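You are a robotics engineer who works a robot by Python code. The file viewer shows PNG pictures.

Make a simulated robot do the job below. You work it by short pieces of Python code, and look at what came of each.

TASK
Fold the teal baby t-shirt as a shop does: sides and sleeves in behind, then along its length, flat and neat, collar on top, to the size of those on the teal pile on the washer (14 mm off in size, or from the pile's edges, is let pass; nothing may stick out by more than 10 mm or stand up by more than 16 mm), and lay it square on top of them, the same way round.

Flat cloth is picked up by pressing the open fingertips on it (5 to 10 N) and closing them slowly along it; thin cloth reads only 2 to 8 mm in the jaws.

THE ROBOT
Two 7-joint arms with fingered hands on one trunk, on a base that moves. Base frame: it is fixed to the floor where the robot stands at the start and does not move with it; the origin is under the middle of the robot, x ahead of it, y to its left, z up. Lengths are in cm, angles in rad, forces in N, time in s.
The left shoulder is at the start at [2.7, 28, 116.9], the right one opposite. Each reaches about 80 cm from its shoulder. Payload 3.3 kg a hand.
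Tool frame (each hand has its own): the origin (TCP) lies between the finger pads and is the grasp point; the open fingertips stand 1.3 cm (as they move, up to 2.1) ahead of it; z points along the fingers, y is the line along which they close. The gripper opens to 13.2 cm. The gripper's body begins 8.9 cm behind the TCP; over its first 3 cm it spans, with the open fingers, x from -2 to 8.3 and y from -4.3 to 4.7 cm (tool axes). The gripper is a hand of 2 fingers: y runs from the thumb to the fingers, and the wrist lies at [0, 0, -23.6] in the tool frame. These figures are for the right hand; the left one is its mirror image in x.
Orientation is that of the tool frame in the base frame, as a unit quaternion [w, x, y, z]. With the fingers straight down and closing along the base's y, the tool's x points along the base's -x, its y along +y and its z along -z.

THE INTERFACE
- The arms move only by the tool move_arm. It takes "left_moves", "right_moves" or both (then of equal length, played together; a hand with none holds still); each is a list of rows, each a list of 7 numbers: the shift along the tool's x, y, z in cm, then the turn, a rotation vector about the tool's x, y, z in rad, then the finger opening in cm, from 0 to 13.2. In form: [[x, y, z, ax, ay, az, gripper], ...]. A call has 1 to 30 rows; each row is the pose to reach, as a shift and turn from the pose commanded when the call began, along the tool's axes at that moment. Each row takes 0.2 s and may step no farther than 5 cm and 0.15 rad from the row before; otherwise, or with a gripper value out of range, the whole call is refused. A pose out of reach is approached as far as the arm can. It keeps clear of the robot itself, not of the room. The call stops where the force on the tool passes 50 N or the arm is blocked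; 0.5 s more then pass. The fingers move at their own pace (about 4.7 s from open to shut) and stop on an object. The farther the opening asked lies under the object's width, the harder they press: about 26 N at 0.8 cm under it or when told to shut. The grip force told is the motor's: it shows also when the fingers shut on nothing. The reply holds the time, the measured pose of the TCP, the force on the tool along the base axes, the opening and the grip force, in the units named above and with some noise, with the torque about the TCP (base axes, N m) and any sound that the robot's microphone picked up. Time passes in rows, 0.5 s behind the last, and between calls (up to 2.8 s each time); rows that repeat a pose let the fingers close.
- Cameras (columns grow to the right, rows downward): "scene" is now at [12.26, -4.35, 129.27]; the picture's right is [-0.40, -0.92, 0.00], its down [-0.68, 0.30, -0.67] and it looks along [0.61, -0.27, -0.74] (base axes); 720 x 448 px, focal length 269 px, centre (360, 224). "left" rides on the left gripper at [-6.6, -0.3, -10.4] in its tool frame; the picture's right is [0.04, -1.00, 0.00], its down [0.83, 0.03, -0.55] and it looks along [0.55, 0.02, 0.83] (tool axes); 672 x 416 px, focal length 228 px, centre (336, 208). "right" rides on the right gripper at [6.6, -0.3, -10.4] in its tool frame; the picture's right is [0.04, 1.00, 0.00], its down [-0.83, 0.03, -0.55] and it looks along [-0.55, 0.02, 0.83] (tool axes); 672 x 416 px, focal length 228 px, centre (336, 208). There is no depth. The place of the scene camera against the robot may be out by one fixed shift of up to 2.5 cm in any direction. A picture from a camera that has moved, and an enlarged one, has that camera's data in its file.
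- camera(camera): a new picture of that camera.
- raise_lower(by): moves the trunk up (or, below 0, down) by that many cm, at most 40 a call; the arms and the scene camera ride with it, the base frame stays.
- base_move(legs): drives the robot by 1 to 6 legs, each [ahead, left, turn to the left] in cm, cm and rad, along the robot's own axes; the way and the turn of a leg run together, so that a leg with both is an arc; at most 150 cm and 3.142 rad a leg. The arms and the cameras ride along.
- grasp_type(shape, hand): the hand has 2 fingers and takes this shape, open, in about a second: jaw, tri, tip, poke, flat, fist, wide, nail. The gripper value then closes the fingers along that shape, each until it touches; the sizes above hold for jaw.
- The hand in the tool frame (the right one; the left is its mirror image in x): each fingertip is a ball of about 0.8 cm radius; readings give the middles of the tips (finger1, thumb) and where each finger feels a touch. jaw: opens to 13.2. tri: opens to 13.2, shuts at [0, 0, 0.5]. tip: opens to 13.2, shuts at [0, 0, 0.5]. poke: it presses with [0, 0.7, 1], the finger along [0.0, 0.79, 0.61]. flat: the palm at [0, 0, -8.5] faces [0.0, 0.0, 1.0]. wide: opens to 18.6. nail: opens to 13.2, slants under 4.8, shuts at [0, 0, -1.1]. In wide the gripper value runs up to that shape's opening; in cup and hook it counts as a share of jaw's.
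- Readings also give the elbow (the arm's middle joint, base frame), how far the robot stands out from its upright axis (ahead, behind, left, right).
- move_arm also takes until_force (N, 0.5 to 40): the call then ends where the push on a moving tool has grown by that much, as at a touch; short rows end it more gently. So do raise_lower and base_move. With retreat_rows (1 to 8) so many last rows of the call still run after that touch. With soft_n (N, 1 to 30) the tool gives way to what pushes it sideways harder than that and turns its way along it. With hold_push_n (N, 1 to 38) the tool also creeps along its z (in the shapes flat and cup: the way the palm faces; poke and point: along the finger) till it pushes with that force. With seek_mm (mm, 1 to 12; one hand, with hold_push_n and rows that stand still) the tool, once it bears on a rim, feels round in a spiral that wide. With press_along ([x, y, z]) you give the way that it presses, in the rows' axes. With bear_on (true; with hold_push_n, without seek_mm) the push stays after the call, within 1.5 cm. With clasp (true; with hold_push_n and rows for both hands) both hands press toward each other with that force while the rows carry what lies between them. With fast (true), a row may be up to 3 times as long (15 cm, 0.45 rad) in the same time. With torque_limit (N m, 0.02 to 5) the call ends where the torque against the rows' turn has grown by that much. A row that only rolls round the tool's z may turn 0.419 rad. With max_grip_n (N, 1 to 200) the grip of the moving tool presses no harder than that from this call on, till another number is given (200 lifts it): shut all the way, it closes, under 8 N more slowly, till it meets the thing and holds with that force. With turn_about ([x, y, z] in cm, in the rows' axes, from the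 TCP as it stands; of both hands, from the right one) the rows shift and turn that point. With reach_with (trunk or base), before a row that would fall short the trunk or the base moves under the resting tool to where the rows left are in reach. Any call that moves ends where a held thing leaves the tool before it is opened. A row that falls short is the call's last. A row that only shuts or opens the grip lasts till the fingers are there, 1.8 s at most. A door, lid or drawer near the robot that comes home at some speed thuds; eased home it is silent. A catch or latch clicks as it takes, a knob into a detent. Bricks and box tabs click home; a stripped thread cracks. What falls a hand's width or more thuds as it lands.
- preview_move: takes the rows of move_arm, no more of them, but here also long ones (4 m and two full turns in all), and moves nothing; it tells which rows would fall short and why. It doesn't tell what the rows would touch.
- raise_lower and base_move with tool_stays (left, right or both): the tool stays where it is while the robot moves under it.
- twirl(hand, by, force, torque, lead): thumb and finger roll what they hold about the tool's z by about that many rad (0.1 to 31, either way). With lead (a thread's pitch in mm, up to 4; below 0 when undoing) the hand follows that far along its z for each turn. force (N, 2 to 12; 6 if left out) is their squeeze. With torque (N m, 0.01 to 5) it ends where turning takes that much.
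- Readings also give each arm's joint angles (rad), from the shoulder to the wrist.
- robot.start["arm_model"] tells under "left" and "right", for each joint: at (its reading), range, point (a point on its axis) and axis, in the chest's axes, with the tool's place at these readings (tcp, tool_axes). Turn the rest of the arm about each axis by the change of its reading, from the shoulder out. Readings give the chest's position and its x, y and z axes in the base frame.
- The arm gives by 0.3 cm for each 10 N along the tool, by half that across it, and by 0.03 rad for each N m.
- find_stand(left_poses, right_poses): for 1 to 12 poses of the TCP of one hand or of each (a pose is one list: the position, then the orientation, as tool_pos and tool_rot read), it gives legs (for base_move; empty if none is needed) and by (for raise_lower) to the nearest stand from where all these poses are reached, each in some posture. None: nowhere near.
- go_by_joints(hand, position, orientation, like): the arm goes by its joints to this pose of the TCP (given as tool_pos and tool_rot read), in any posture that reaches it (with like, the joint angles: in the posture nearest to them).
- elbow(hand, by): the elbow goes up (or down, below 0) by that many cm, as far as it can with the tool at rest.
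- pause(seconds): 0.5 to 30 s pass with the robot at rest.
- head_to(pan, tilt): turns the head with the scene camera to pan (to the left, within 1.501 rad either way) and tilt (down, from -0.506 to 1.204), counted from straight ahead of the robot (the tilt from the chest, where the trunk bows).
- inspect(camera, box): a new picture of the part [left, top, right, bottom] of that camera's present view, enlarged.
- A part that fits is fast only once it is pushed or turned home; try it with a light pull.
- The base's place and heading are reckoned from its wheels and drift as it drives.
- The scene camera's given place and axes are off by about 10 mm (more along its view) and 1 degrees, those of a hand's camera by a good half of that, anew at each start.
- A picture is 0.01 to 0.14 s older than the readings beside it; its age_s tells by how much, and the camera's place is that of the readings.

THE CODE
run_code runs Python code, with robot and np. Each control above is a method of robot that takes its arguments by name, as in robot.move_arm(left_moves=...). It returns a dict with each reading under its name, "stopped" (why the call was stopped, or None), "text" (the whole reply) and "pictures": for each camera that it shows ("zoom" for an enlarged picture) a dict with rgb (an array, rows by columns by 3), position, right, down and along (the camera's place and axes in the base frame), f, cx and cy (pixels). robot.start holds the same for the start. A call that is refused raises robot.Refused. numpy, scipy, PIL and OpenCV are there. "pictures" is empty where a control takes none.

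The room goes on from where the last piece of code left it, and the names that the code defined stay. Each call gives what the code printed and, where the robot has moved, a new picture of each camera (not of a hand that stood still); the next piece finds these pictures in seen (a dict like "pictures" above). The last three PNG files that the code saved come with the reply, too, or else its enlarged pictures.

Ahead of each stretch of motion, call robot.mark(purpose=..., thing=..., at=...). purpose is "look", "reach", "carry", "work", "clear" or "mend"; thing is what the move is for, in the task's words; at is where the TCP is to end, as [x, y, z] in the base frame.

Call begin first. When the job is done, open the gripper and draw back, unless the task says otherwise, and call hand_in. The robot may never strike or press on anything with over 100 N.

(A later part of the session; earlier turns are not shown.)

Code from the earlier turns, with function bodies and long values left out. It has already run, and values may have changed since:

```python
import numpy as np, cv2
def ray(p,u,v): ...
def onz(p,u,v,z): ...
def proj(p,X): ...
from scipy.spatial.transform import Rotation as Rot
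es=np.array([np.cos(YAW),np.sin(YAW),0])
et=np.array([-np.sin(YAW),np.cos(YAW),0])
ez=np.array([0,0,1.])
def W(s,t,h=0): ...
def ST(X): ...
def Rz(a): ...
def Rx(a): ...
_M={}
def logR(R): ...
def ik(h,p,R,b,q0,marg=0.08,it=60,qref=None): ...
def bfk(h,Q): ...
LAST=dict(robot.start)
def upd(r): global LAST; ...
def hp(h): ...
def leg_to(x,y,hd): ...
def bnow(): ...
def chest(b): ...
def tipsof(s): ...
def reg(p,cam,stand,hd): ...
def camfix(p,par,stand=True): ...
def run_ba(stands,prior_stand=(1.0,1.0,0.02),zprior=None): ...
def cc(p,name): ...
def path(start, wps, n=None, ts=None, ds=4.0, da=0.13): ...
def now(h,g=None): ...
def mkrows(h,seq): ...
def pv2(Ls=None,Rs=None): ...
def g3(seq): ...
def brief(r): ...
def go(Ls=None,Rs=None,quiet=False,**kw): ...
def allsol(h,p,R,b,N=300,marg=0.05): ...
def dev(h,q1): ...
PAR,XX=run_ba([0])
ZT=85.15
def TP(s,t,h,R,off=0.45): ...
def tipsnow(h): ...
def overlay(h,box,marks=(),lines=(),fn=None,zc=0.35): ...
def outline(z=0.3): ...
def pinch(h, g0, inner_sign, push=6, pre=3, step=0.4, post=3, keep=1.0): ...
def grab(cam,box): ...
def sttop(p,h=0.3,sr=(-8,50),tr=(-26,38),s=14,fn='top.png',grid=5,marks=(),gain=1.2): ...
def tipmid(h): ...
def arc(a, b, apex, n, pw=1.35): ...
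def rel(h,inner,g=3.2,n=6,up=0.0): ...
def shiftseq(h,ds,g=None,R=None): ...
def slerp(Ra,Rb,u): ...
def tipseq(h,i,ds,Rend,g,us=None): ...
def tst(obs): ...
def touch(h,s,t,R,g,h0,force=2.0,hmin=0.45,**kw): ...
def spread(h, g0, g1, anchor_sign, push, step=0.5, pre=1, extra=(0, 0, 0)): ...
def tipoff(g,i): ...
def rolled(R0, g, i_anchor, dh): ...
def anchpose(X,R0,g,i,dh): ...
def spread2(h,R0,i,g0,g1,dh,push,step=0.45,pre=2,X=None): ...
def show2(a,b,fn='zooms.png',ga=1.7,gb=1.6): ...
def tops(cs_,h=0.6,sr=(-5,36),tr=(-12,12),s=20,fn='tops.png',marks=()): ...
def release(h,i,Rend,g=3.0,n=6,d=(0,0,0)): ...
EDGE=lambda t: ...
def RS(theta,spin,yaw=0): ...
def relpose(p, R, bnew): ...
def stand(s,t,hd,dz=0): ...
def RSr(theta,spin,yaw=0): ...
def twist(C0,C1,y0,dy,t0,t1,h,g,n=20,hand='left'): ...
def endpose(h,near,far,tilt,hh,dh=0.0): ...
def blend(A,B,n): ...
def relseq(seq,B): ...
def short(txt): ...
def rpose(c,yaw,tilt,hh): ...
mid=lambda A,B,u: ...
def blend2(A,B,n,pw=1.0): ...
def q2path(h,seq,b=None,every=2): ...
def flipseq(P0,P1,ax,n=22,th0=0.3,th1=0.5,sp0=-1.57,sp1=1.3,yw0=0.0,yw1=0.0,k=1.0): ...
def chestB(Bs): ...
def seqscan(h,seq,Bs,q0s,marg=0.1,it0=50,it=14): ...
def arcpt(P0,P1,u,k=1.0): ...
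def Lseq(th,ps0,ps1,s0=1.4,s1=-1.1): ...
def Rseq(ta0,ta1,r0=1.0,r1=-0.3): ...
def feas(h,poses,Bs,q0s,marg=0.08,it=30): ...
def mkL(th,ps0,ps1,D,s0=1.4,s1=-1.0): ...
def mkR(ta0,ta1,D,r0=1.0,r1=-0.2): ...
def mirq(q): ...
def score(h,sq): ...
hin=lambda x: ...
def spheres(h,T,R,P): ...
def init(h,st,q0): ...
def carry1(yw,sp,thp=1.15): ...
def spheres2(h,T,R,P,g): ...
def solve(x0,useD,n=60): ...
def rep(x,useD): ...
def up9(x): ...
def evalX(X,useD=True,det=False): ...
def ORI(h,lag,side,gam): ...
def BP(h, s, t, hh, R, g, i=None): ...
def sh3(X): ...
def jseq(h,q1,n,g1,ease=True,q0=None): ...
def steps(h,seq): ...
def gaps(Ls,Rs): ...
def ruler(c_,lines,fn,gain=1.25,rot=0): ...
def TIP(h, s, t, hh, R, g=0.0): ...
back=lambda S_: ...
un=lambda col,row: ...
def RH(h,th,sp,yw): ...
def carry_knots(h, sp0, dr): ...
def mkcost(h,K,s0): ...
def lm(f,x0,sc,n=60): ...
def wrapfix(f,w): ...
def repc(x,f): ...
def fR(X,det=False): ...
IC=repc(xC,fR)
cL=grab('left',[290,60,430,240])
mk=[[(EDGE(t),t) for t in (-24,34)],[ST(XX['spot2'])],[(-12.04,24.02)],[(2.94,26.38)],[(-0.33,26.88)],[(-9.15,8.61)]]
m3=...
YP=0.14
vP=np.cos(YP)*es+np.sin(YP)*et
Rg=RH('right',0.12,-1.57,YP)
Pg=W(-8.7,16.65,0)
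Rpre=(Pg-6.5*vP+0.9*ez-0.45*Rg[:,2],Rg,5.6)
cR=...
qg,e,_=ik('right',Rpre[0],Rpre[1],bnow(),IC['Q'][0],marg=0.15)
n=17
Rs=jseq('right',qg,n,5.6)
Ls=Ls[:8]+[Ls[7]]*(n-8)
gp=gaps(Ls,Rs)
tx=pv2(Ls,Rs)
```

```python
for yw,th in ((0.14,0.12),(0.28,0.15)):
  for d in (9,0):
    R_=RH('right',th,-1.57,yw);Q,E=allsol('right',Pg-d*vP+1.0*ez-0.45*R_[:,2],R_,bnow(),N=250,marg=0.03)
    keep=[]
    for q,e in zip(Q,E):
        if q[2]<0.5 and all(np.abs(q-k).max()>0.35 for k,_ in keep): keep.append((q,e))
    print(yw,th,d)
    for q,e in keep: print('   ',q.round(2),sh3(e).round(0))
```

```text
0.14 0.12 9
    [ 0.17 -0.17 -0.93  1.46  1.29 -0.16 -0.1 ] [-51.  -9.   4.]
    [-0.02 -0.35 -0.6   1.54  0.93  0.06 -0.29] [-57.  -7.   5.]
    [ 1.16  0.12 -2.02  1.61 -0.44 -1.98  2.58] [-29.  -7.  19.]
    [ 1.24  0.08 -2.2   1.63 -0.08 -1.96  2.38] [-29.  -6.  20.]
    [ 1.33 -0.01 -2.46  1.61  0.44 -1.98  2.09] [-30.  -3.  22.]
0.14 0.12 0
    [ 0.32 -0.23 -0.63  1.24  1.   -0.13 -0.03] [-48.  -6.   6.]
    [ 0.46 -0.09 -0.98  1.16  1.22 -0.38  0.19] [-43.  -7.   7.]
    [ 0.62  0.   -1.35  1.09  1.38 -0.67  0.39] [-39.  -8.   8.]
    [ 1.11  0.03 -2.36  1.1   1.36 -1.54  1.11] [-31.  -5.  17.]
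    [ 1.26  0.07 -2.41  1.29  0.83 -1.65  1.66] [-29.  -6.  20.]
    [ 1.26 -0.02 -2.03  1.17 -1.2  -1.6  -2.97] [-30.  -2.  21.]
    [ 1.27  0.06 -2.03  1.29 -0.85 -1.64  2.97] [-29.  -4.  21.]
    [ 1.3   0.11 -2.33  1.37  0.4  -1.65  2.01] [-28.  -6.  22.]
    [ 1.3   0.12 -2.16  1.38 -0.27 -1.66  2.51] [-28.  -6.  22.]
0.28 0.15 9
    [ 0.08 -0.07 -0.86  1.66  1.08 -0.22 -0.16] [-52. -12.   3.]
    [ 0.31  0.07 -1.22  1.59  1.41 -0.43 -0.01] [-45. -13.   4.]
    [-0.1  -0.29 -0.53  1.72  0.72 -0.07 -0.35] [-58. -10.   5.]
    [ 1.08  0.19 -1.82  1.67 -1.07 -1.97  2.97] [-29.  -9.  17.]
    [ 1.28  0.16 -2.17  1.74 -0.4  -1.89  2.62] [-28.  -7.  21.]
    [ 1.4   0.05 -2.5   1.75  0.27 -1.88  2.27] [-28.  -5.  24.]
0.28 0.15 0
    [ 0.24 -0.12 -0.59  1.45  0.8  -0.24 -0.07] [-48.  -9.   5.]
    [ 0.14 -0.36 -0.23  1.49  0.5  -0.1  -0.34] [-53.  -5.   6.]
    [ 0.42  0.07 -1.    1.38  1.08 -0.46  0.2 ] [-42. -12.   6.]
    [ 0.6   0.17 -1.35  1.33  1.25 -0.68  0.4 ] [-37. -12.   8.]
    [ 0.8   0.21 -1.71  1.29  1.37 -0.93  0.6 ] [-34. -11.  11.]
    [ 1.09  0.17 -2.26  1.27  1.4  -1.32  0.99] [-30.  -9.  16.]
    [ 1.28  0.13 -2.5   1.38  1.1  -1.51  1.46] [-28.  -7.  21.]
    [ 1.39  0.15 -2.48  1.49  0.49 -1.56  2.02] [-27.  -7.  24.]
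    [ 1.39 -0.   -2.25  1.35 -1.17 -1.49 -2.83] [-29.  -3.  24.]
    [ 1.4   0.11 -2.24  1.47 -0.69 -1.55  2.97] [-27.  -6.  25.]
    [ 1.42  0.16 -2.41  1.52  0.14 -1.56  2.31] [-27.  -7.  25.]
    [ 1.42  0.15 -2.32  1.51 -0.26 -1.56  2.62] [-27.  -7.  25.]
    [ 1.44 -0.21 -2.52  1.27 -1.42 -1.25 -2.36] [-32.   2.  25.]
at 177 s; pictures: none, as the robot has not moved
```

```python
def chain(pre):
    o=list(pre)+[(Pg+1.2*ez-0.45*Rg[:,2],Rg,0)]
    for p,th,sp,yw in [((-5,17,9),0.55,-1.57,0.14),((0,17,17),0.9,-1.57,0.14),((-1,16,18.5),1.15,-2.3,0.3),((-1.5,15.5,19),1.22,-3.14,0.4),((-1,15,19.5),1.2,-3.9,0.3),((1,14,21),1.1,-4.71,0.1)]:
        R=RH('right',th,sp,yw);o.append((TP(*p,R),R,0))
    return o
R0=hp('right')[1]
Rpre=(Pg-5.8*vP+0.9*ez-0.45*Rg[:,2],Rg,5.6)
for nm,wps in [('a',[(W(-13.0,15.5,8.0),slerp(R0,Rg,0.55),4.8),(W(-15.0,15.6,4),slerp(R0,Rg,0.9),5.4),Rpre]),('b',[(W(-13.5,18,9),slerp(R0,Rg,0.5),4.8),(W(-15.0,17,5),slerp(R0,Rg,0.9),5.4),Rpre])]:
    S_=path(now('right'),wps,n=14,ts=[0.5,0.82,1]);print(nm,steps('right',S_),pv2(None,chain(S_)));print(q2path('right',chain(S_)).round(2)[[3,7,10,13,14,15,16,18,20]])
S_=jseq('right',qg,19,5.6);print('joint',pv2(None,chain(S_)))
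```

```text
a (np.float64(1.3), np.float64(0.157)) right hand would fall short: row 19, 20, 21 (row 19: joint 7 at its end (1 is at the shoulder); short by 0.2 cm and 1.152 rad; another posture of the arm reaches the last pose; with reach_with the robot looks for a place from which the rows are in reach)
[[ 1.16  0.29 -1.51  1.78  0.48 -1.93  2.5 ]
 [ 1.25  0.24 -1.8   1.7   0.24 -1.91  2.39]
 [ 1.29  0.17 -2.06  1.67  0.06 -1.92  2.35]
 [ 1.28  0.1  -2.23  1.55 -0.03 -1.86  2.34]
 [ 1.31  0.13 -2.22  1.4  -0.03 -1.66  2.33]
 [ 1.02  0.31 -1.05  1.57 -0.35 -1.55  1.58]
 [ 1.21 -0.01 -0.31  1.09 -0.53 -1.67  1.07]
 [ 1.65 -0.01 -0.04  0.3  -0.91 -1.56 -0.57]
 [ 1.68 -0.   -0.23  0.32 -0.92 -1.51 -1.8 ]]
b (np.float64(1.89), np.float64(0.178)) right hand would fall short: row 19, 20, 21 (row 19: joint 7 at its end (1 is at the shoulder); short by 0.2 cm and 1.152 rad; another posture of the arm reaches the last pose; with reach_with the robot looks for a place from which the rows are in reach)
[[ 1.16  0.22 -1.47  1.71  0.5  -1.93  2.5 ]
 [ 1.24  0.17 -1.72  1.63  0.27 -1.91  2.36]
 [ 1.29  0.14 -2.01  1.63  0.08 -1.91  2.3 ]
 [ 1.28  0.1  -2.24  1.55 -0.01 -1.86  2.33]
 [ 1.31  0.13 -2.22  1.4  -0.01 -1.66  2.31]
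 [ 1.02  0.31 -1.05  1.58 -0.33 -1.55  1.56]
 [ 1.21 -0.01 -0.32  1.09 -0.51 -1.67  1.05]
 [ 1.65 -0.01 -0.04  0.3  -0.91 -1.56 -0.57]
 [ 1.68 -0.   -0.23  0.32 -0.92 -1.51 -1.8 ]]
joint right hand would fall short: row 24, 25, 26 (row 24: joint 7 at its end (1 is at the shoulder); short by 0.2 cm and 1.152 rad; another posture of the arm reaches the last pose; with reach_with the robot looks for a place from which the rows are in reach)
at 177 s; pictures: scene
```

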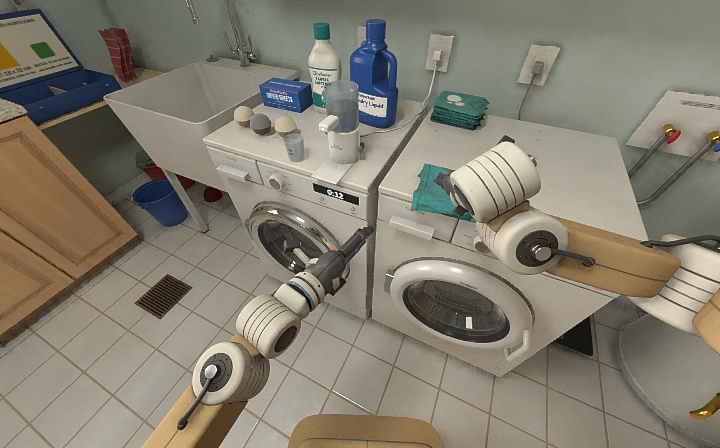

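```python
wps=[(W(-13.0,15.5,8.0),slerp(R0,Rg,0.55),4.8),(W(-15.0,15.6,4),slerp(R0,Rg,0.87),5.4),Rpre]
n=16;Rs=path(now('right'),wps,n=n,ts=[0.5,0.8,1]);Ls=Ls[:8]+[Ls[7]]*(n-8)
gp=gaps(Ls,Rs);tx=pv2(Ls,Rs);print(tx,steps('right',Rs),gp[0].min(),gp[1]['right'])
if 'every row' in tx and gp[0].min()>4 and steps('right',Rs)[1]<0.149:
    robot.mark(purpose='reach',thing='folded teal baby t-shirt',at=(Pg+ez).round(1).tolist())
    r=go(Ls,Rs);print([sh3(X) for X in tipsnow('right')])
    cR=grab('right',[220,30,460,400]);ruler(cR,[[W(EDGE(t)-0.45,t,0) for t in np.arange(-10,35,4)],[Pg]],'a.png',gain=1.3,rot=1)
    cS=grab('scene',[395,150,505,250]);ruler(cS,[[X] for X in tipsnow('right')],'b.png')
```

```text
every row is in reach (np.float64(1.11), np.float64(0.137)) 15.5 [11.3 10.9 10.7 10.   9.4  8.8  8.2  7.7  7.3  7.2  7.2  7.4  7.3  7.2
  7.1  6.9]
t=180.7 stopped=None
L st=[-32.84  52.88] h=7.45 F=[1.9, 2.6, -2.6] w=2.47 g=0.1 q=[-0.04, 0.24, -0.14, 2.01, -0.0, -0.41, 2.75] tips=[[-0.02, 1.98, 0.53], [-0.01, -2.15, 0.46]]
R st=[-14.91  15.76] h=0.91 F=[-0.3, 0.3, 0.6] w=5.47 g=0.1 q=[1.29, 0.11, -2.23, 1.57, -0.04, -1.86, 2.34] tips=[[0.07, 3.46, 0.48], [0.04, -3.61, 0.52]]
left joints allow a turn about the tool's z of: [6.109, -0.349]
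right joints allow a turn about the tool's z of: [1.047, -6.109]
stops so far: 1
[array([-14.05,  15.97,   4.29]), array([-14.82,  15.79,  -2.74])]
at 181 s; pictures: scene, right, left, a.png, b.png
```

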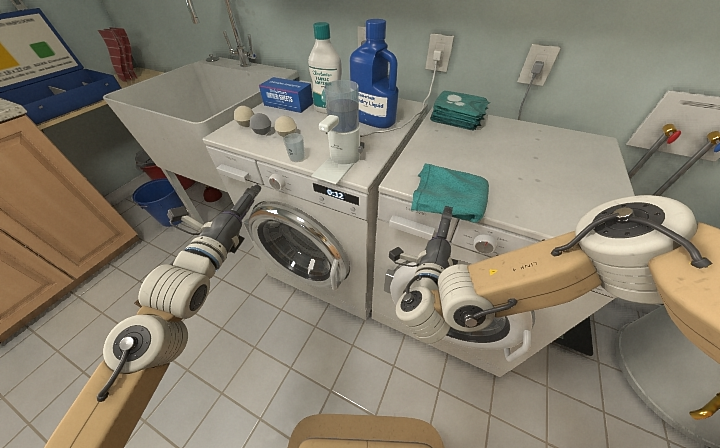

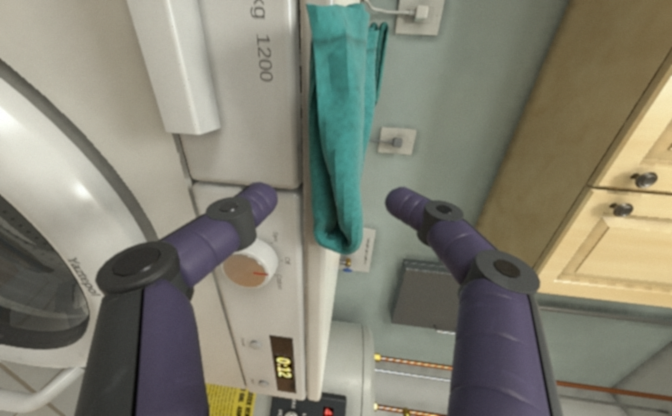

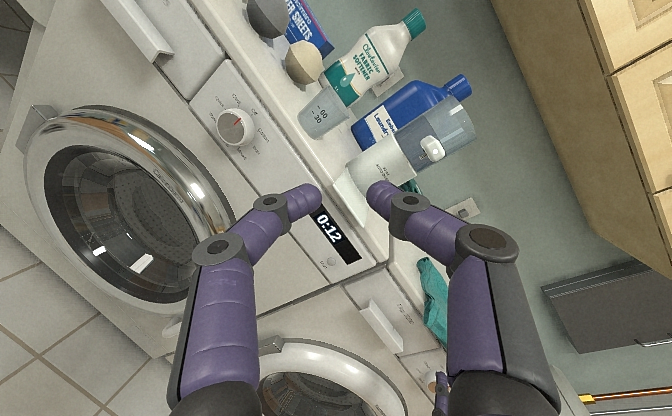

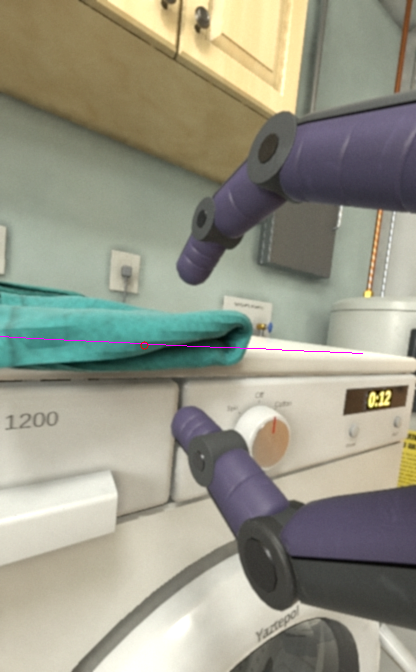

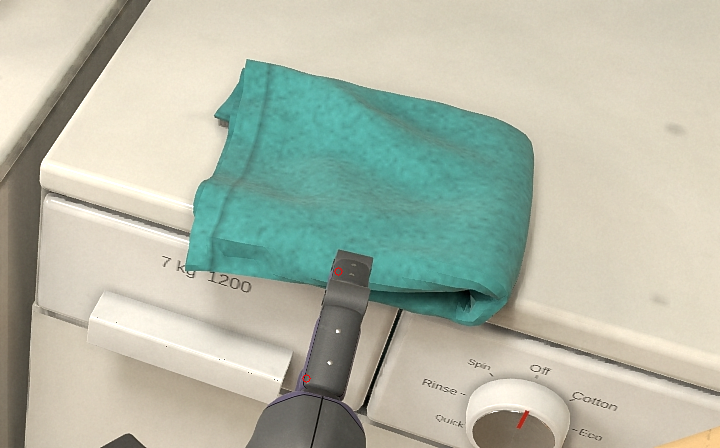

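```python
for uv in [(303,120),(303,180),(310,230),(318,245)]:
    c_=cc(seen['right'],'right');o,d=ray(c_,uv[0]+8,uv[1]);print(uv,sh3(o+d*((-10.7-ST(o)[0])/(d@es))))
def LBp(d,hh,g,gc=None,R_=None):
    R_=Rg if R_ is None else R_
    return (W(-8.8,16.63,hh)-d*vP-R_@tipoff(g,1),R_,g if gc is None else gc)
Rs=[LBp(4.3,-2.75,5.5),LBp(2.3,-2.75,5.5),LBp(0.8,-2.7,5.5),LBp(0.05,-2.45,5.4),LBp(0,-1.9,4.9),LBp(0,-1.35,4.4),LBp(0,-0.85,3.9),LBp(0,-0.45,3.4)]
tx=pv2(None,Rs);print(tx,steps('right',Rs))
if 'every row' in tx:
    r=go(None,Rs,until_force=4.0);print([sh3(X) for X in tipsnow('right')])
    cR=grab('right',[250,30,430,330]);ruler(cR,[[X] for X in tipsnow('right')],'a.png',gain=1.3,rot=1)
    cS=grab('scene',[400,155,500,240]);ruler(cS,[],'b.png')
    cL=grab('left',[390,240,470,400]);ruler(cL,[],'c.png',rot=1)
```

```text
(303, 120) [-10.7   19.38  -1.09]
(303, 180) [-10.7   15.53  -1.06]
(310, 230) [-10.7   11.61  -0.48]
(318, 245) [-10.7   10.33   0.18]
every row is in reach (np.float64(2.0), np.float64(0.007))
t=184.4 stopped=None
L st=[-32.84  52.87] h=7.45 F=[2.0, 2.5, -2.6] w=2.47 g=0.0 q=[-0.04, 0.24, -0.14, 2.01, -0.0, -0.41, 2.75] tips=[[-0.02, 1.98, 0.53], [-0.01, -2.15, 0.46]]
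R st=[-8.93 16.64] h=2.10 F=[-0.2, 0.3, 0.2] w=3.29 g=0.1 q=[1.34, 0.15, -2.19, 1.45, -0.04, -1.66, 2.31] tips=[[0.07, 2.36, 0.46], [0.0, -2.56, 0.55]]
right joints allow a turn about the tool's z of: [1.92, -6.283]
stops so far: 1
[array([-8.2 , 16.81,  4.39]), array([-8.7 , 16.68, -0.51])]
at 184 s; pictures: scene, right, a.png, b.png, c.png
```

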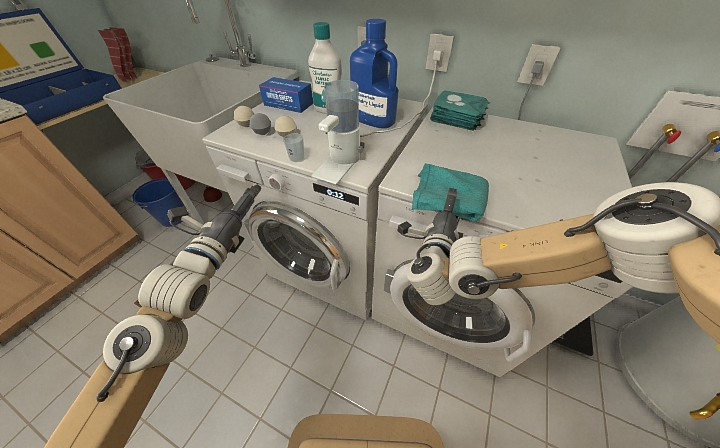

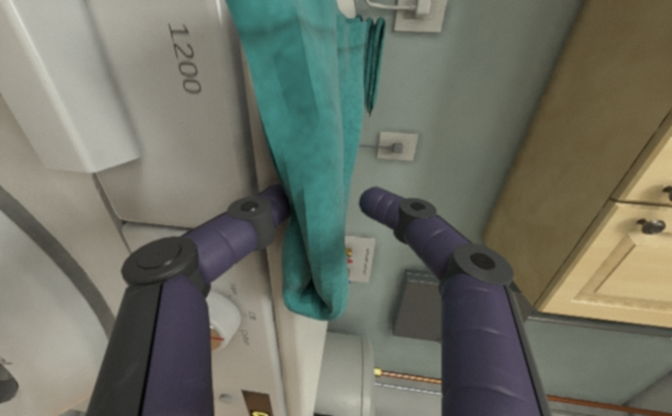

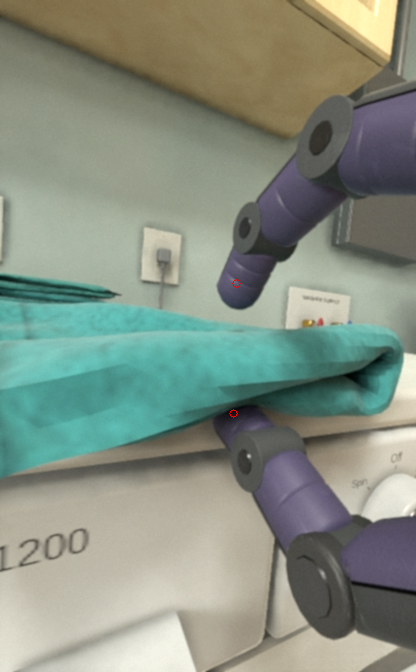

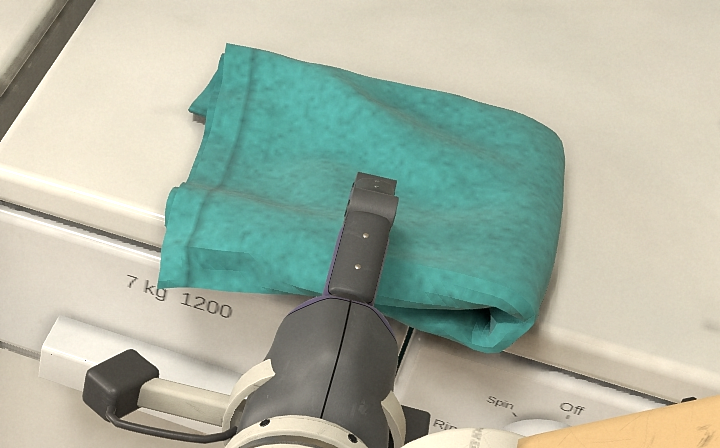

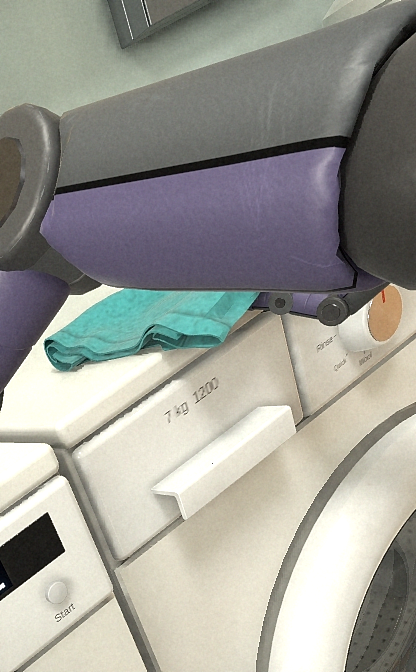

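```python
Rs=[LBp(0,-0.35,2.9,2.6),LBp(0,-0.2,2.4,2.0),LBp(0,-0.1,1.9,0),LBp(0,0.0,1.5,0),LBp(0,0.1,1.2,0),LBp(0,0.1,1.2,0),LBp(0,0.1,1.2,0)]
r=go(None,Rs,max_grip_n=20)
cR=grab('right',[250,30,430,330]);ruler(cR,[[X] for X in tipsnow('right')],'a.png',gain=1.3,rot=1)
sepR=LAST['right_fingertips'][0][1]-LAST['right_fingertips'][1][1];print(sepR)
wps=[TIP('right',-6.8,16.9,6.0,RH('right',0.4,-1.57,0.14)),TIP('right',-3.5,17.0,11.5,RH('right',0.75,-1.57,0.16)),TIP('right',-1.5,16.6,16.5,RH('right',1.0,-1.57,0.2))]
Rs=path(now('right',0.0),wps,n=12);tx=pv2(None,Rs);print(tx,steps('right',Rs),q2path('right',Rs).round(2)[[3,7,11]])
if 'every row' in tx and r['right_gripper_force']>10:
    robot.mark(purpose='carry',thing='folded teal baby t-shirt',at=W(35.3,27,8).round(1).tolist())
    r=go(None,Rs);print(tipmid('right'))
    cS=grab('scene',[395,90,525,230]);ruler(cS,[],'b.png')
    cL=grab('left',[390,200,560,416]);ruler(cL,[],'c.png',rot=1)
```

```text
t=186.3 stopped=None
L st=[-32.84  52.88] h=7.45 F=[1.8, 2.6, -2.5] w=2.47 g=0.2 q=[-0.04, 0.24, -0.14, 2.01, -0.0, -0.41, 2.75] tips=[[-0.02, 1.98, 0.53], [-0.01, -2.15, 0.46]]
R st=[-9.1  16.58] h=1.63 F=[-0.2, 0.4, 0.5] w=0.00 g=19.8 q=[1.32, 0.14, -2.19, 1.43, -0.03, -1.67, 2.31] tips=[[0.02, 0.98, 0.68], [0.01, -0.87, 0.62]]
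left_mean force: [1.91, 2.57, -2.55]
right_mean force: [-0.2, 0.37, 0.45]
right joints allow a turn about the tool's z of: [1.92, -6.283]
stops so far: 1
1.85
every row is in reach (np.float64(1.68), np.float64(0.073)) [[ 1.16  0.36 -1.5   1.62 -0.2  -1.55  1.84]
 [ 0.95  0.16 -0.65  1.5  -0.44 -1.61  1.28]
 [ 1.19 -0.06 -0.18  1.11 -0.51 -1.76  0.92]]
t=189.2 stopped=None
L st=[-32.84  52.88] h=7.44 F=[2.0, 2.7, -2.6] w=2.47 g=0.0 q=[-0.04, 0.24, -0.14, 2.01, 0.0, -0.41, 2.75] tips=[[-0.02, 1.98, 0.53], [-0.01, -2.15, 0.46]]
R st=[-1.95 16.5 ] h=17.07 F=[-0.1, 0.3, 0.0] w=0.00 g=19.6 q=[1.19, -0.06, -0.18, 1.13, -0.48, -1.78, 0.88] tips=[[-0.02, 1.08, 0.61], [0.01, -0.87, 0.62]]
right joints allow a turn about the tool's z of: [3.84, -5.934]
stops so far: 1
[-1.53131301 16.58019935 16.61103002]
at 190 s; pictures: scene, right, a.png, b.png, c.png
```

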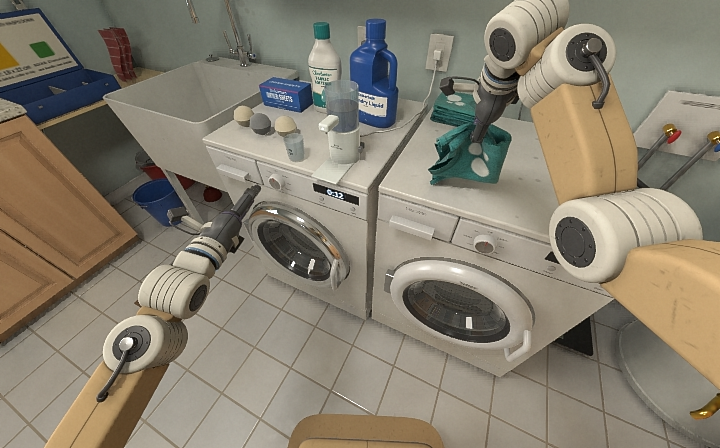

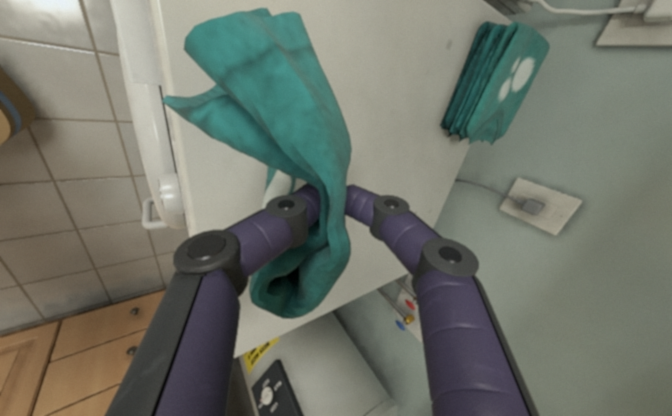

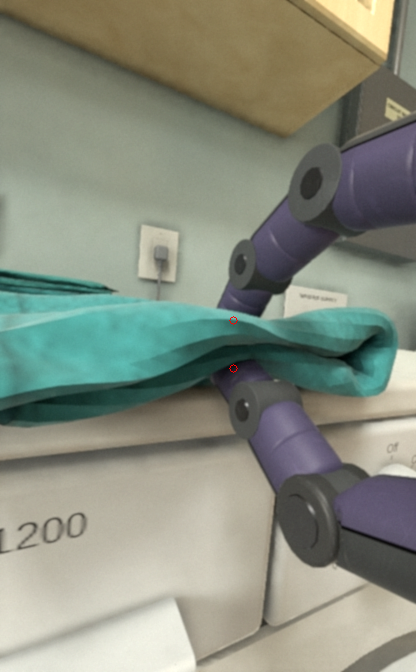

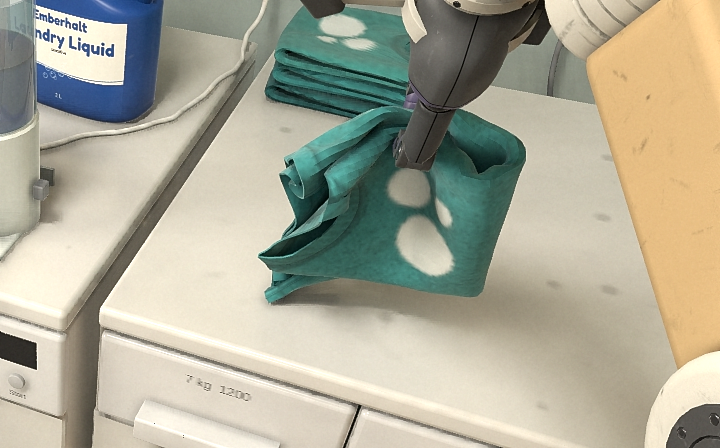

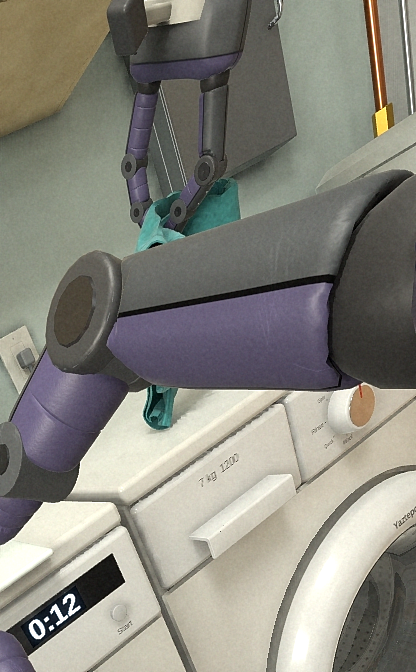

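```python
DR=np.array([-0.45,0.5])
C_=stand(-43.4+DR[0],18+DR[1],0.98,0.2)
Rend=RH('right',1.0,-4.71,0.0);pe,Re_=relpose(TP(25,22,22.5,Rend),Rend,C_);print(sh3(pe))
def flipath(n,thm=1.27):
    o=[];P0=tipmid('right');P1=sh3(pe+0.45*Re_[:,2]);dy=bnow()[2]-C_[2]
    for k in range(1,n+1):
        u=k/n;a=0.55*u+0.45*u*u*(3-2*u)
        th=1.0+(thm-1.0)*np.sin(np.pi*a)**0.8 if 0<a<1 else 1.0
        p=P0+(P1-P0)*a+np.array([-2.5,0,1.5])*np.sin(np.pi*a)
        R=RH('right',th,-1.57-np.pi*a,0.2+(dy-0.2)*a);o.append((TP(*p,R),R,0.0))
    return o
Fs=flipath(24);print(steps('right',Fs),np.linalg.norm(logR(Fs[-1][1]@hp('right')[1].T)));print(q2path('right',Fs).round(2)[::3],q2path('right',Fs).round(2)[-1]);print(pv2(None,Fs))
lay=[(TP(p[0]+DR[0],p[1]+DR[1],p[2],RH('right',th,-4.71,0)),RH('right',th,-4.71,0),0) for p,th in [((38,26,22.5),0.9),((45,26.5,19),0.8),((40,26.5,14),0.7),((35,26.5,8.5),0.62),((30,26.5,8),0.6)]]
print(q2path('right',Fs+relseq(lay,C_)).round(2)[-5:]);print(pv2(None,Fs+relseq(lay,C_)))
```

```text
[ -4.33 -18.94  22.85]
(np.float64(1.85), np.float64(0.13)) 2.6152826479210343
[[ 1.21 -0.07 -0.14  1.09 -0.51 -1.8   0.82]
 [ 1.23 -0.09  0.04  1.12 -0.64 -1.97  0.57]
 [ 1.23  0.05 -0.27  1.16  0.22 -1.99 -0.44]
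 [ 1.25  0.12 -0.22  1.12  0.22 -1.99 -0.91]
 [ 0.96  0.25 -0.13  1.53  0.22 -1.99 -1.36]
 [ 0.79  0.35 -0.04  1.74  0.22 -1.99 -1.82]
 [ 0.7   0.44  0.02  1.85  0.22 -1.99 -2.23]
 [ 0.66  0.52  0.06  1.9   0.22 -1.99 -2.56]] [ 0.64  0.57  0.07  1.93  0.22 -1.99 -2.71]
right hand would fall short: row 6, 7, 8, 9, 10, 11, 12, 13, 14, 15, 16, 17, 18, 19, 20, 21, 22, 23, 24 (row 6: joint 6 at its end (1 is at the shoulder); short by 1.5 cm and 0.105 rad; another posture of the arm reaches the last pose; with reach_with the robot looks for a place from which the rows are in reach)
[[ 1.19  0.55 -0.15  1.2   0.1  -1.79 -2.68]
 [ 1.26  0.54 -0.2   0.82  0.09 -1.39 -2.66]
 [ 0.87  0.59 -0.23  1.32  0.22 -1.49 -2.56]
 [ 0.65  0.69 -0.45  1.57  0.37 -1.49 -2.37]
 [ 0.65  0.82 -0.7   1.77  0.47 -1.63 -2.21]]
right hand would fall short: row 6, 7, 8, 9, 10, 11, 12, 13, 14, 15, 16, 17, 18, 19, 20, 21, 22, 23, 24, 25 (row 6: joint 6 at its end (1 is at the shoulder); short by 1.5 cm and 0.105 rad; another posture of the arm reaches the last pose; with reach_with the robot looks for a place from which the rows are in reach)
at 190 s; pictures: scene
```

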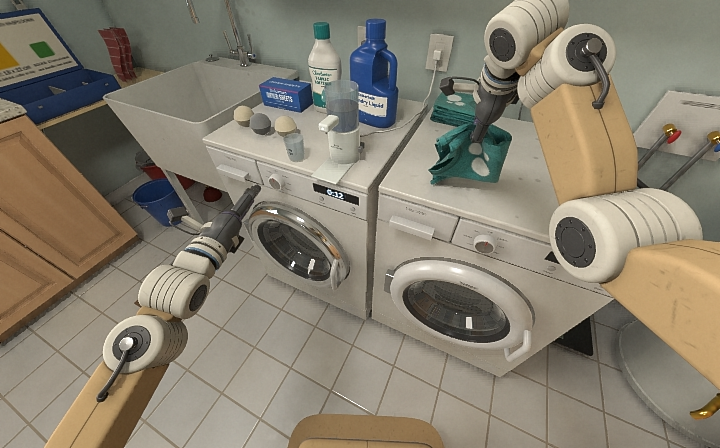

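```python
q0=np.array(LAST['right_joint angles']);NKf=6;cB,CxB=chest(bnow());dy=bnow()[2]-C_[2]
Rend=RH('right',0.95,-4.71,0.0);pe,Re_=relpose(TP(32,21,22.5,Rend),Rend,C_)
aa=np.arange(1,NKf+1)/NKf
Rt_=np.array([RH('right',1.0+0.5*np.sin(np.pi*a)**0.7 if a<1 else 0.95,-1.57-np.pi*a,0.2+(dy-0.2)*a) for a in aa])
def ff(X,det=False):
    N=len(X);Q=X.reshape(N,NKf,7);T,R,P,A=bfk('right',Q.reshape(-1,7));T=(cB+T@CxB.T).reshape(N,NKf,3);R=(CxB@R).reshape(N,NKf,3,3)
    ro=Rot.from_matrix((R@Rt_.transpose(0,2,1)).reshape(-1,3,3)).as_rotvec().reshape(N,NKf,3)
    s_=(T-W(0,0,0))@es;h_=T[...,2]-ZT;rg=_M['right'][5]
    QQ=np.concatenate([np.tile(q0,(N,1,1)),Q],1);TT=np.concatenate([np.tile(hp('right')[0],(N,1,1)),T],1)
    res=[(3*ro).reshape(N,-1),8*ro[:,-1],0.3*(T[:,-1]-pe),hin(19+3.5*aa-h_),hin(-3-s_),(15*hin(rg[:,0]+0.15-Q)).reshape(N,-1),(15*hin(Q-rg[:,1]+0.15)).reshape(N,-1),10*hin(0.6-Q[...,3]),12*hin(-0.15-Q[...,1]),(1.0*np.diff(QQ,axis=1)).reshape(N,-1),(0.08*np.diff(TT,2,axis=1)).reshape(N,-1),(0.03*np.diff(TT,axis=1)).reshape(N,-1)]
    r=np.concatenate(res,1)
    return (r,T[0],R[0],Q[0]) if det else r
x0=np.array([q0+(np.array([1.2,0.5,-0.15,1.1,0.0,-1.8,-2.6])-q0)*a for a in aa]).ravel()
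xf,cf=lm(ff,x0,np.ones(len(x0)),60);_,Tf,Rf,Qf=ff(xf[None],True)
for T,R,q in zip(Tf,Rf,Qf): print(sh3(T).round(0),'pitch %.2f'%np.arcsin(-R[2,2]),q.round(2))
Fs=path(now('right',0.0),[(T,R,0.0) for T,R in zip(Tf,Rf)],n=23);print(cf,steps('right',Fs));print(pv2(None,Fs+relseq(lay,C_)));print(q2path('right',Fs+relseq(lay,C_)).round(2)[[5,11,17,22,23,24,25,26,27]])
```

```text
[ 0. 10. 20.] pitch 1.24 [ 1.43  0.   -0.01  0.76 -0.36 -1.86  0.19]
[ 3.  3. 20.] pitch 1.33 [ 1.52  0.12  0.05  0.6  -0.28 -1.86 -0.44]
[ 5. -4. 21.] pitch 1.34 [ 1.53  0.24  0.06  0.59 -0.23 -1.86 -1.02]
[  6. -10.  21.] pitch 1.32 [ 1.53  0.36  0.06  0.6  -0.24 -1.86 -1.55]
[  8. -17.  22.] pitch 1.21 [ 1.43  0.45  0.08  0.79 -0.28 -1.86 -2.04]
[  6. -23.  22.] pitch 0.91 [ 1.07  0.53  0.16  1.38 -0.33 -1.9  -2.47]
6.09660718822828 (np.float64(2.01), np.float64(0.119))
every row is in reach
[[ 1.55  0.09  0.1   0.52 -0.68 -1.81  0.17]
 [ 1.68  0.31  0.06  0.3  -0.63 -1.73 -0.79]
 [ 1.68  0.51 -0.01  0.34 -0.85 -1.67 -1.45]
 [ 1.24  0.45  0.44  1.17 -1.22 -1.99 -1.85]
 [ 1.35  0.53  0.08  0.94 -1.11 -1.77 -1.72]
 [ 1.44  0.66 -0.47  0.64 -0.69 -1.24 -1.87]
 [ 1.06  0.73 -0.34  1.18 -0.94 -1.38 -1.46]
 [ 0.81  0.78 -0.41  1.49 -0.92 -1.44 -1.22]
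 [ 0.64  0.64 -0.2   1.7  -1.09 -1.66 -1.17]]
at 190 s; pictures: scene
```

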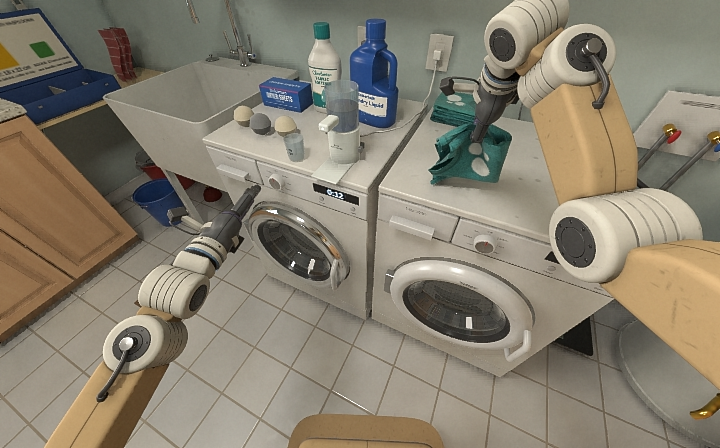

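```python
r=go(None,Fs);print(tipmid('right'))
c_=cc(r['pictures']['scene'],'scene');u_,v_=proj(c_,hp('right')[0]-7*ez);print(u_,v_)
bx=[int(max(0,u_-70)),int(max(0,v_-55)),int(min(720,u_+70)),int(v_+55)]
cS=grab('scene',bx);ruler(cS,[],'b.png')
```

```text
t=197.7 stopped=None
L st=[-32.82  52.77] h=7.53 F=[1.4, 2.8, -2.8] w=2.47 g=0.0 q=[-0.04, 0.24, -0.14, 2.01, -0.0, -0.42, 2.75] tips=[[-0.02, 1.98, 0.53], [-0.01, -2.15, 0.46]]
R st=[  5.74 -23.17] h=22.35 F=[0.2, -0.1, -0.1] w=0.00 g=20.1 q=[1.09, 0.52, 0.2, 1.38, -0.46, -1.92, -2.38] tips=[[-0.01, 1.0, 0.6], [0.01, -0.87, 0.62]]
right joints allow a turn about the tool's z of: [6.283, -1.222]
stops so far: 1
[  6.03728611 -23.29299661  21.82632302]
Traceback (most recent call last):
  File "code154", line 2, in <module>
    c_=cc(r['pictures']['scene'],'scene');u_,v_=proj(c_,hp('right')[0]-7*ez);print(u_,v_)
          ~~~~~~~~~~~~~^^^^^^^^^
KeyError: 'scene'
at 198 s; pictures: scene, right
```

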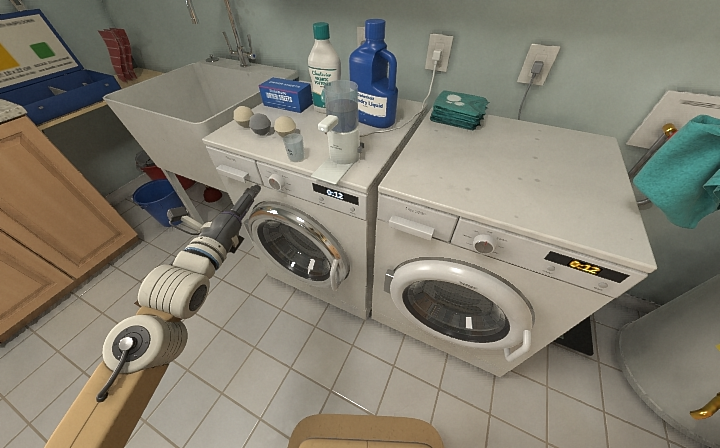

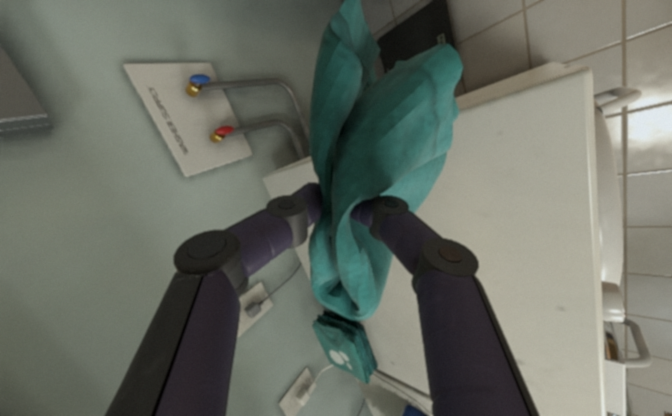

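```python
robot.mark(purpose='look',thing='folded teal baby t-shirt',at=hp('right')[0].round(1).tolist())
r=upd(robot.head_to(pan=-0.78,tilt=0.55))
c_=grab('scene',[0,0,720,448]);u_,v_=proj(c_,hp('right')[0]-7*ez);print(u_,v_)
bx=[int(max(0,u_-65)),int(max(0,v_-45)),int(min(720,u_+65)),int(v_+45)]
cS=grab('scene',bx);ruler(cS,[],'b.png')
```

```text
381.03201160201996 188.66667351162963
at 200 s; pictures: scene, b.png
```

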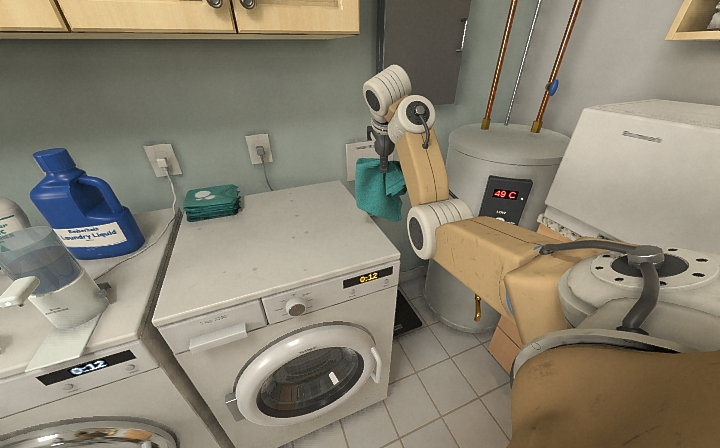

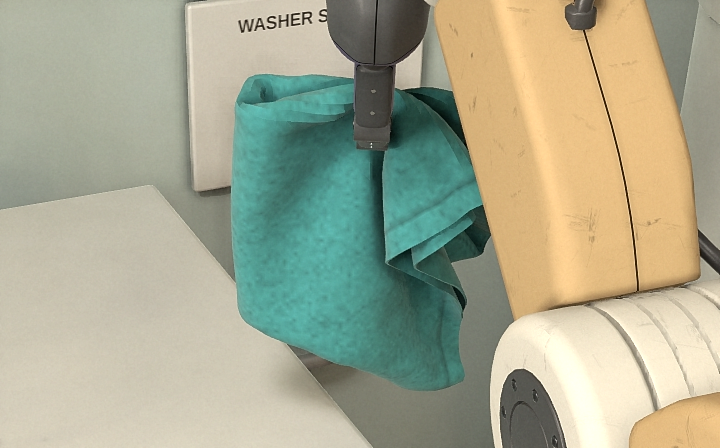

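```python
leg=leg_to(*C_[:3]);print(leg)
b0=bnow()
for a in (0.25,0.5,0.75,1):
    th=leg[2]*a;d=Rz(b0[2]+th/2)@np.array([leg[0]*a,leg[1]*a,0])*np.sinc(th/2/np.pi)
    f=lambda X:sh3(Rz(th)@(np.array(X)-[b0[0],b0[1],0])+[b0[0],b0[1],0]+d).round(0)
    print(a,f([b0[0],b0[1],ZT]),'R',f(hp('right')[0]),f(LAST['right_elbow']),'L',f(hp('left')[0]))
robot.mark(purpose='carry',thing='folded teal baby t-shirt',at=W(35.3,27,8).round(1).tolist())
r=upd(robot.base_move(legs=[leg]));brief(r);print(r['robot x, y, heading'],ST(np.r_[r['robot x, y, heading'][:2],0]),tipmid('right'))
c_=grab('scene',[0,0,720,448]);u_,v_=proj(c_,hp('right')[0]-9*ez+4*et);print(u_,v_)
bx=[int(max(0,u_-80)),int(max(0,v_-50)),int(min(720,u_+80)),int(v_+50)]
cS=grab('scene',bx);ruler(cS,[],'b.png')
```

```text
[27.054922774630747, -5.828707913154975, 0.42299999999999993]
0.25 [-62.   8.   0.] R [ 15. -13.  22.] [-17. -14.  22.] L [-31.  58.   8.]
0.5 [-55.  11.   0.] R [23. -2. 22.] [-8. -6. 22.] L [-31.  64.   8.]
0.75 [-49.  14.  -0.] R [30. 10. 22.] [-1.  3. 22.] L [-30.  70.   8.]
1 [-44.  18.   0.] R [36. 22. 22.] [ 6. 12. 22.] L [-31.  76.   8.]
t=202.2 stopped=None
L st=[-30.95  76.4 ] h=7.56 F=[0.3, 3.0, -2.6] w=2.47 g=0.1 q=[-0.04, 0.24, -0.14, 2.02, -0.0, -0.41, 2.75] tips=[[-0.02, 1.98, 0.53], [-0.01, -2.15, 0.46]]
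R st=[36.03 23.82] h=22.37 F=[0.2, 0.1, -0.3] w=0.00 g=20.1 q=[1.09, 0.52, 0.21, 1.39, -0.46, -1.92, -2.39] tips=[[-0.01, 1.0, 0.6], [0.01, -0.87, 0.62]]
stops so far: 1
[0.54, -1.37, 0.989] [-43.29412644  19.46083095] [36.35640099 23.83431883 21.84916441]
366.53143922243055 194.67453414547003
at 202 s; pictures: scene, right, left, b.png
```

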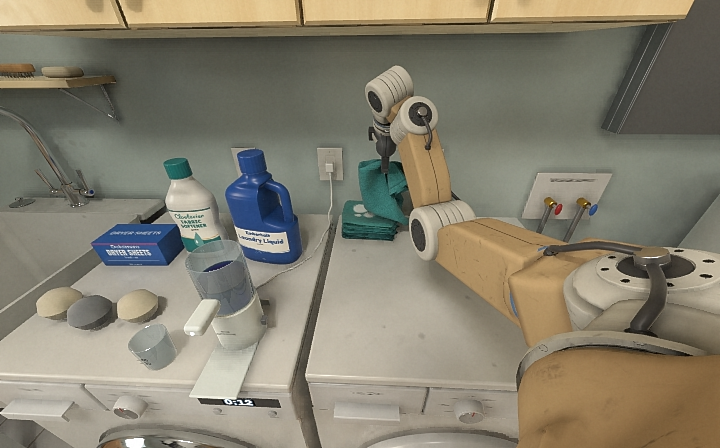

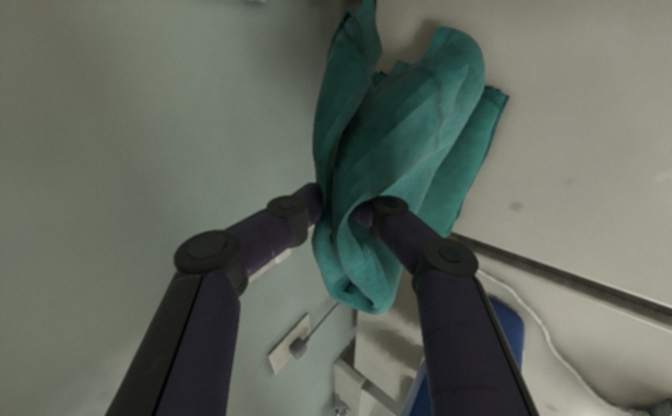

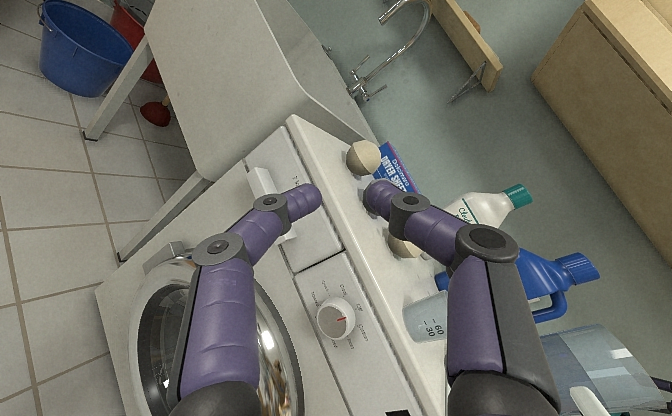

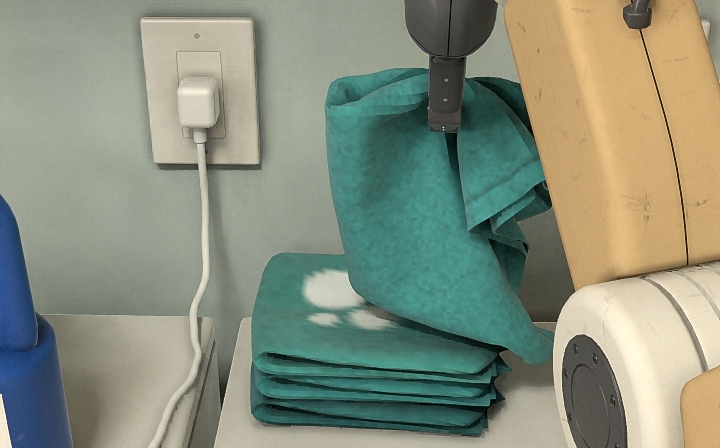

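```python
cS=grab('scene',[330,150,430,250]);ruler(cS,[[XX[k]] for k in ('shN','hemN3','foldN','foldF','foldN3','neckN','neckN3','pawsmall')]+[[X] for X in tipsnow('right')],'b.png')
cW=grab('scene',[290,205,530,395]);ruler(cW,[[XX[k]] for k in ('spot1','spot2','spot3','spot4')]+[[W(EDGE(t),t,0) for t in (-10,34)]],'c.png')
cR=grab('right',[290,0,560,330]);ruler(cR,[[XX[k]] for k in ('shN','hemN3','spot4','foldN3','neckN3')],'a.png',gain=1.5)
print(sh3(cS['position']),sh3(cR['position']))
```

```text
[-32.08  21.78  47.35] [30.23 17.45 29.89]
at 204 s; pictures: b.png, c.png, a.png
```

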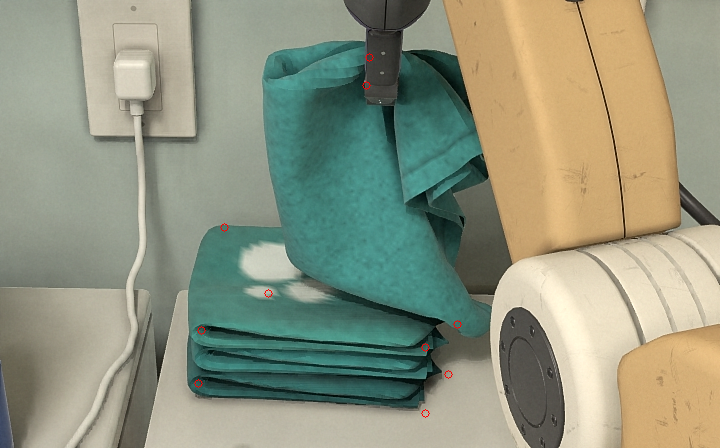

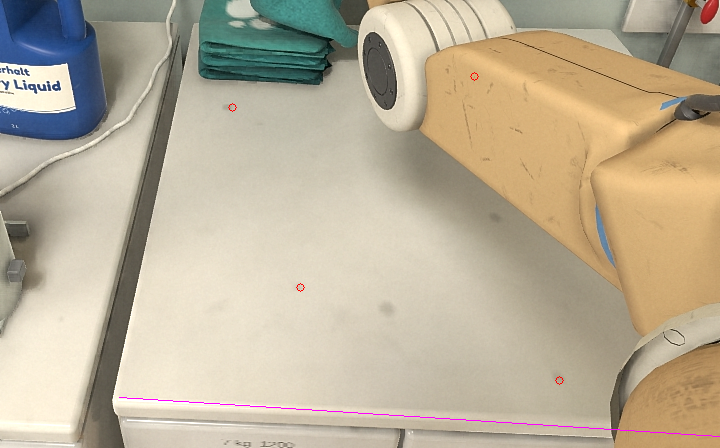

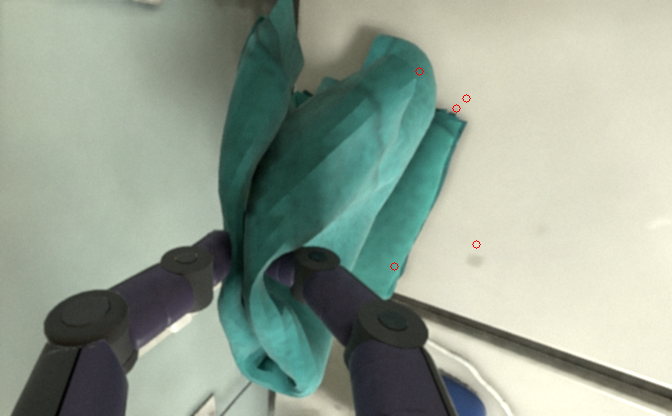

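```python
cS=grab('scene',[372,180,420,235]);ruler(cS,[],'b.png',gain=1.6)
cR=grab('right',[335,0,495,130]);ruler(cR,[],'a.png',gain=1.9)
c_=grab('right',[290,0,560,330])
print(sh3(onz(c_,475,260,ZT)),sh3(XX['spot4']))
```

```text
[26.77 31.44  0.  ] [ 2.731e+01  3.002e+01 -1.000e-02]
at 204 s; pictures: b.png, a.png
```

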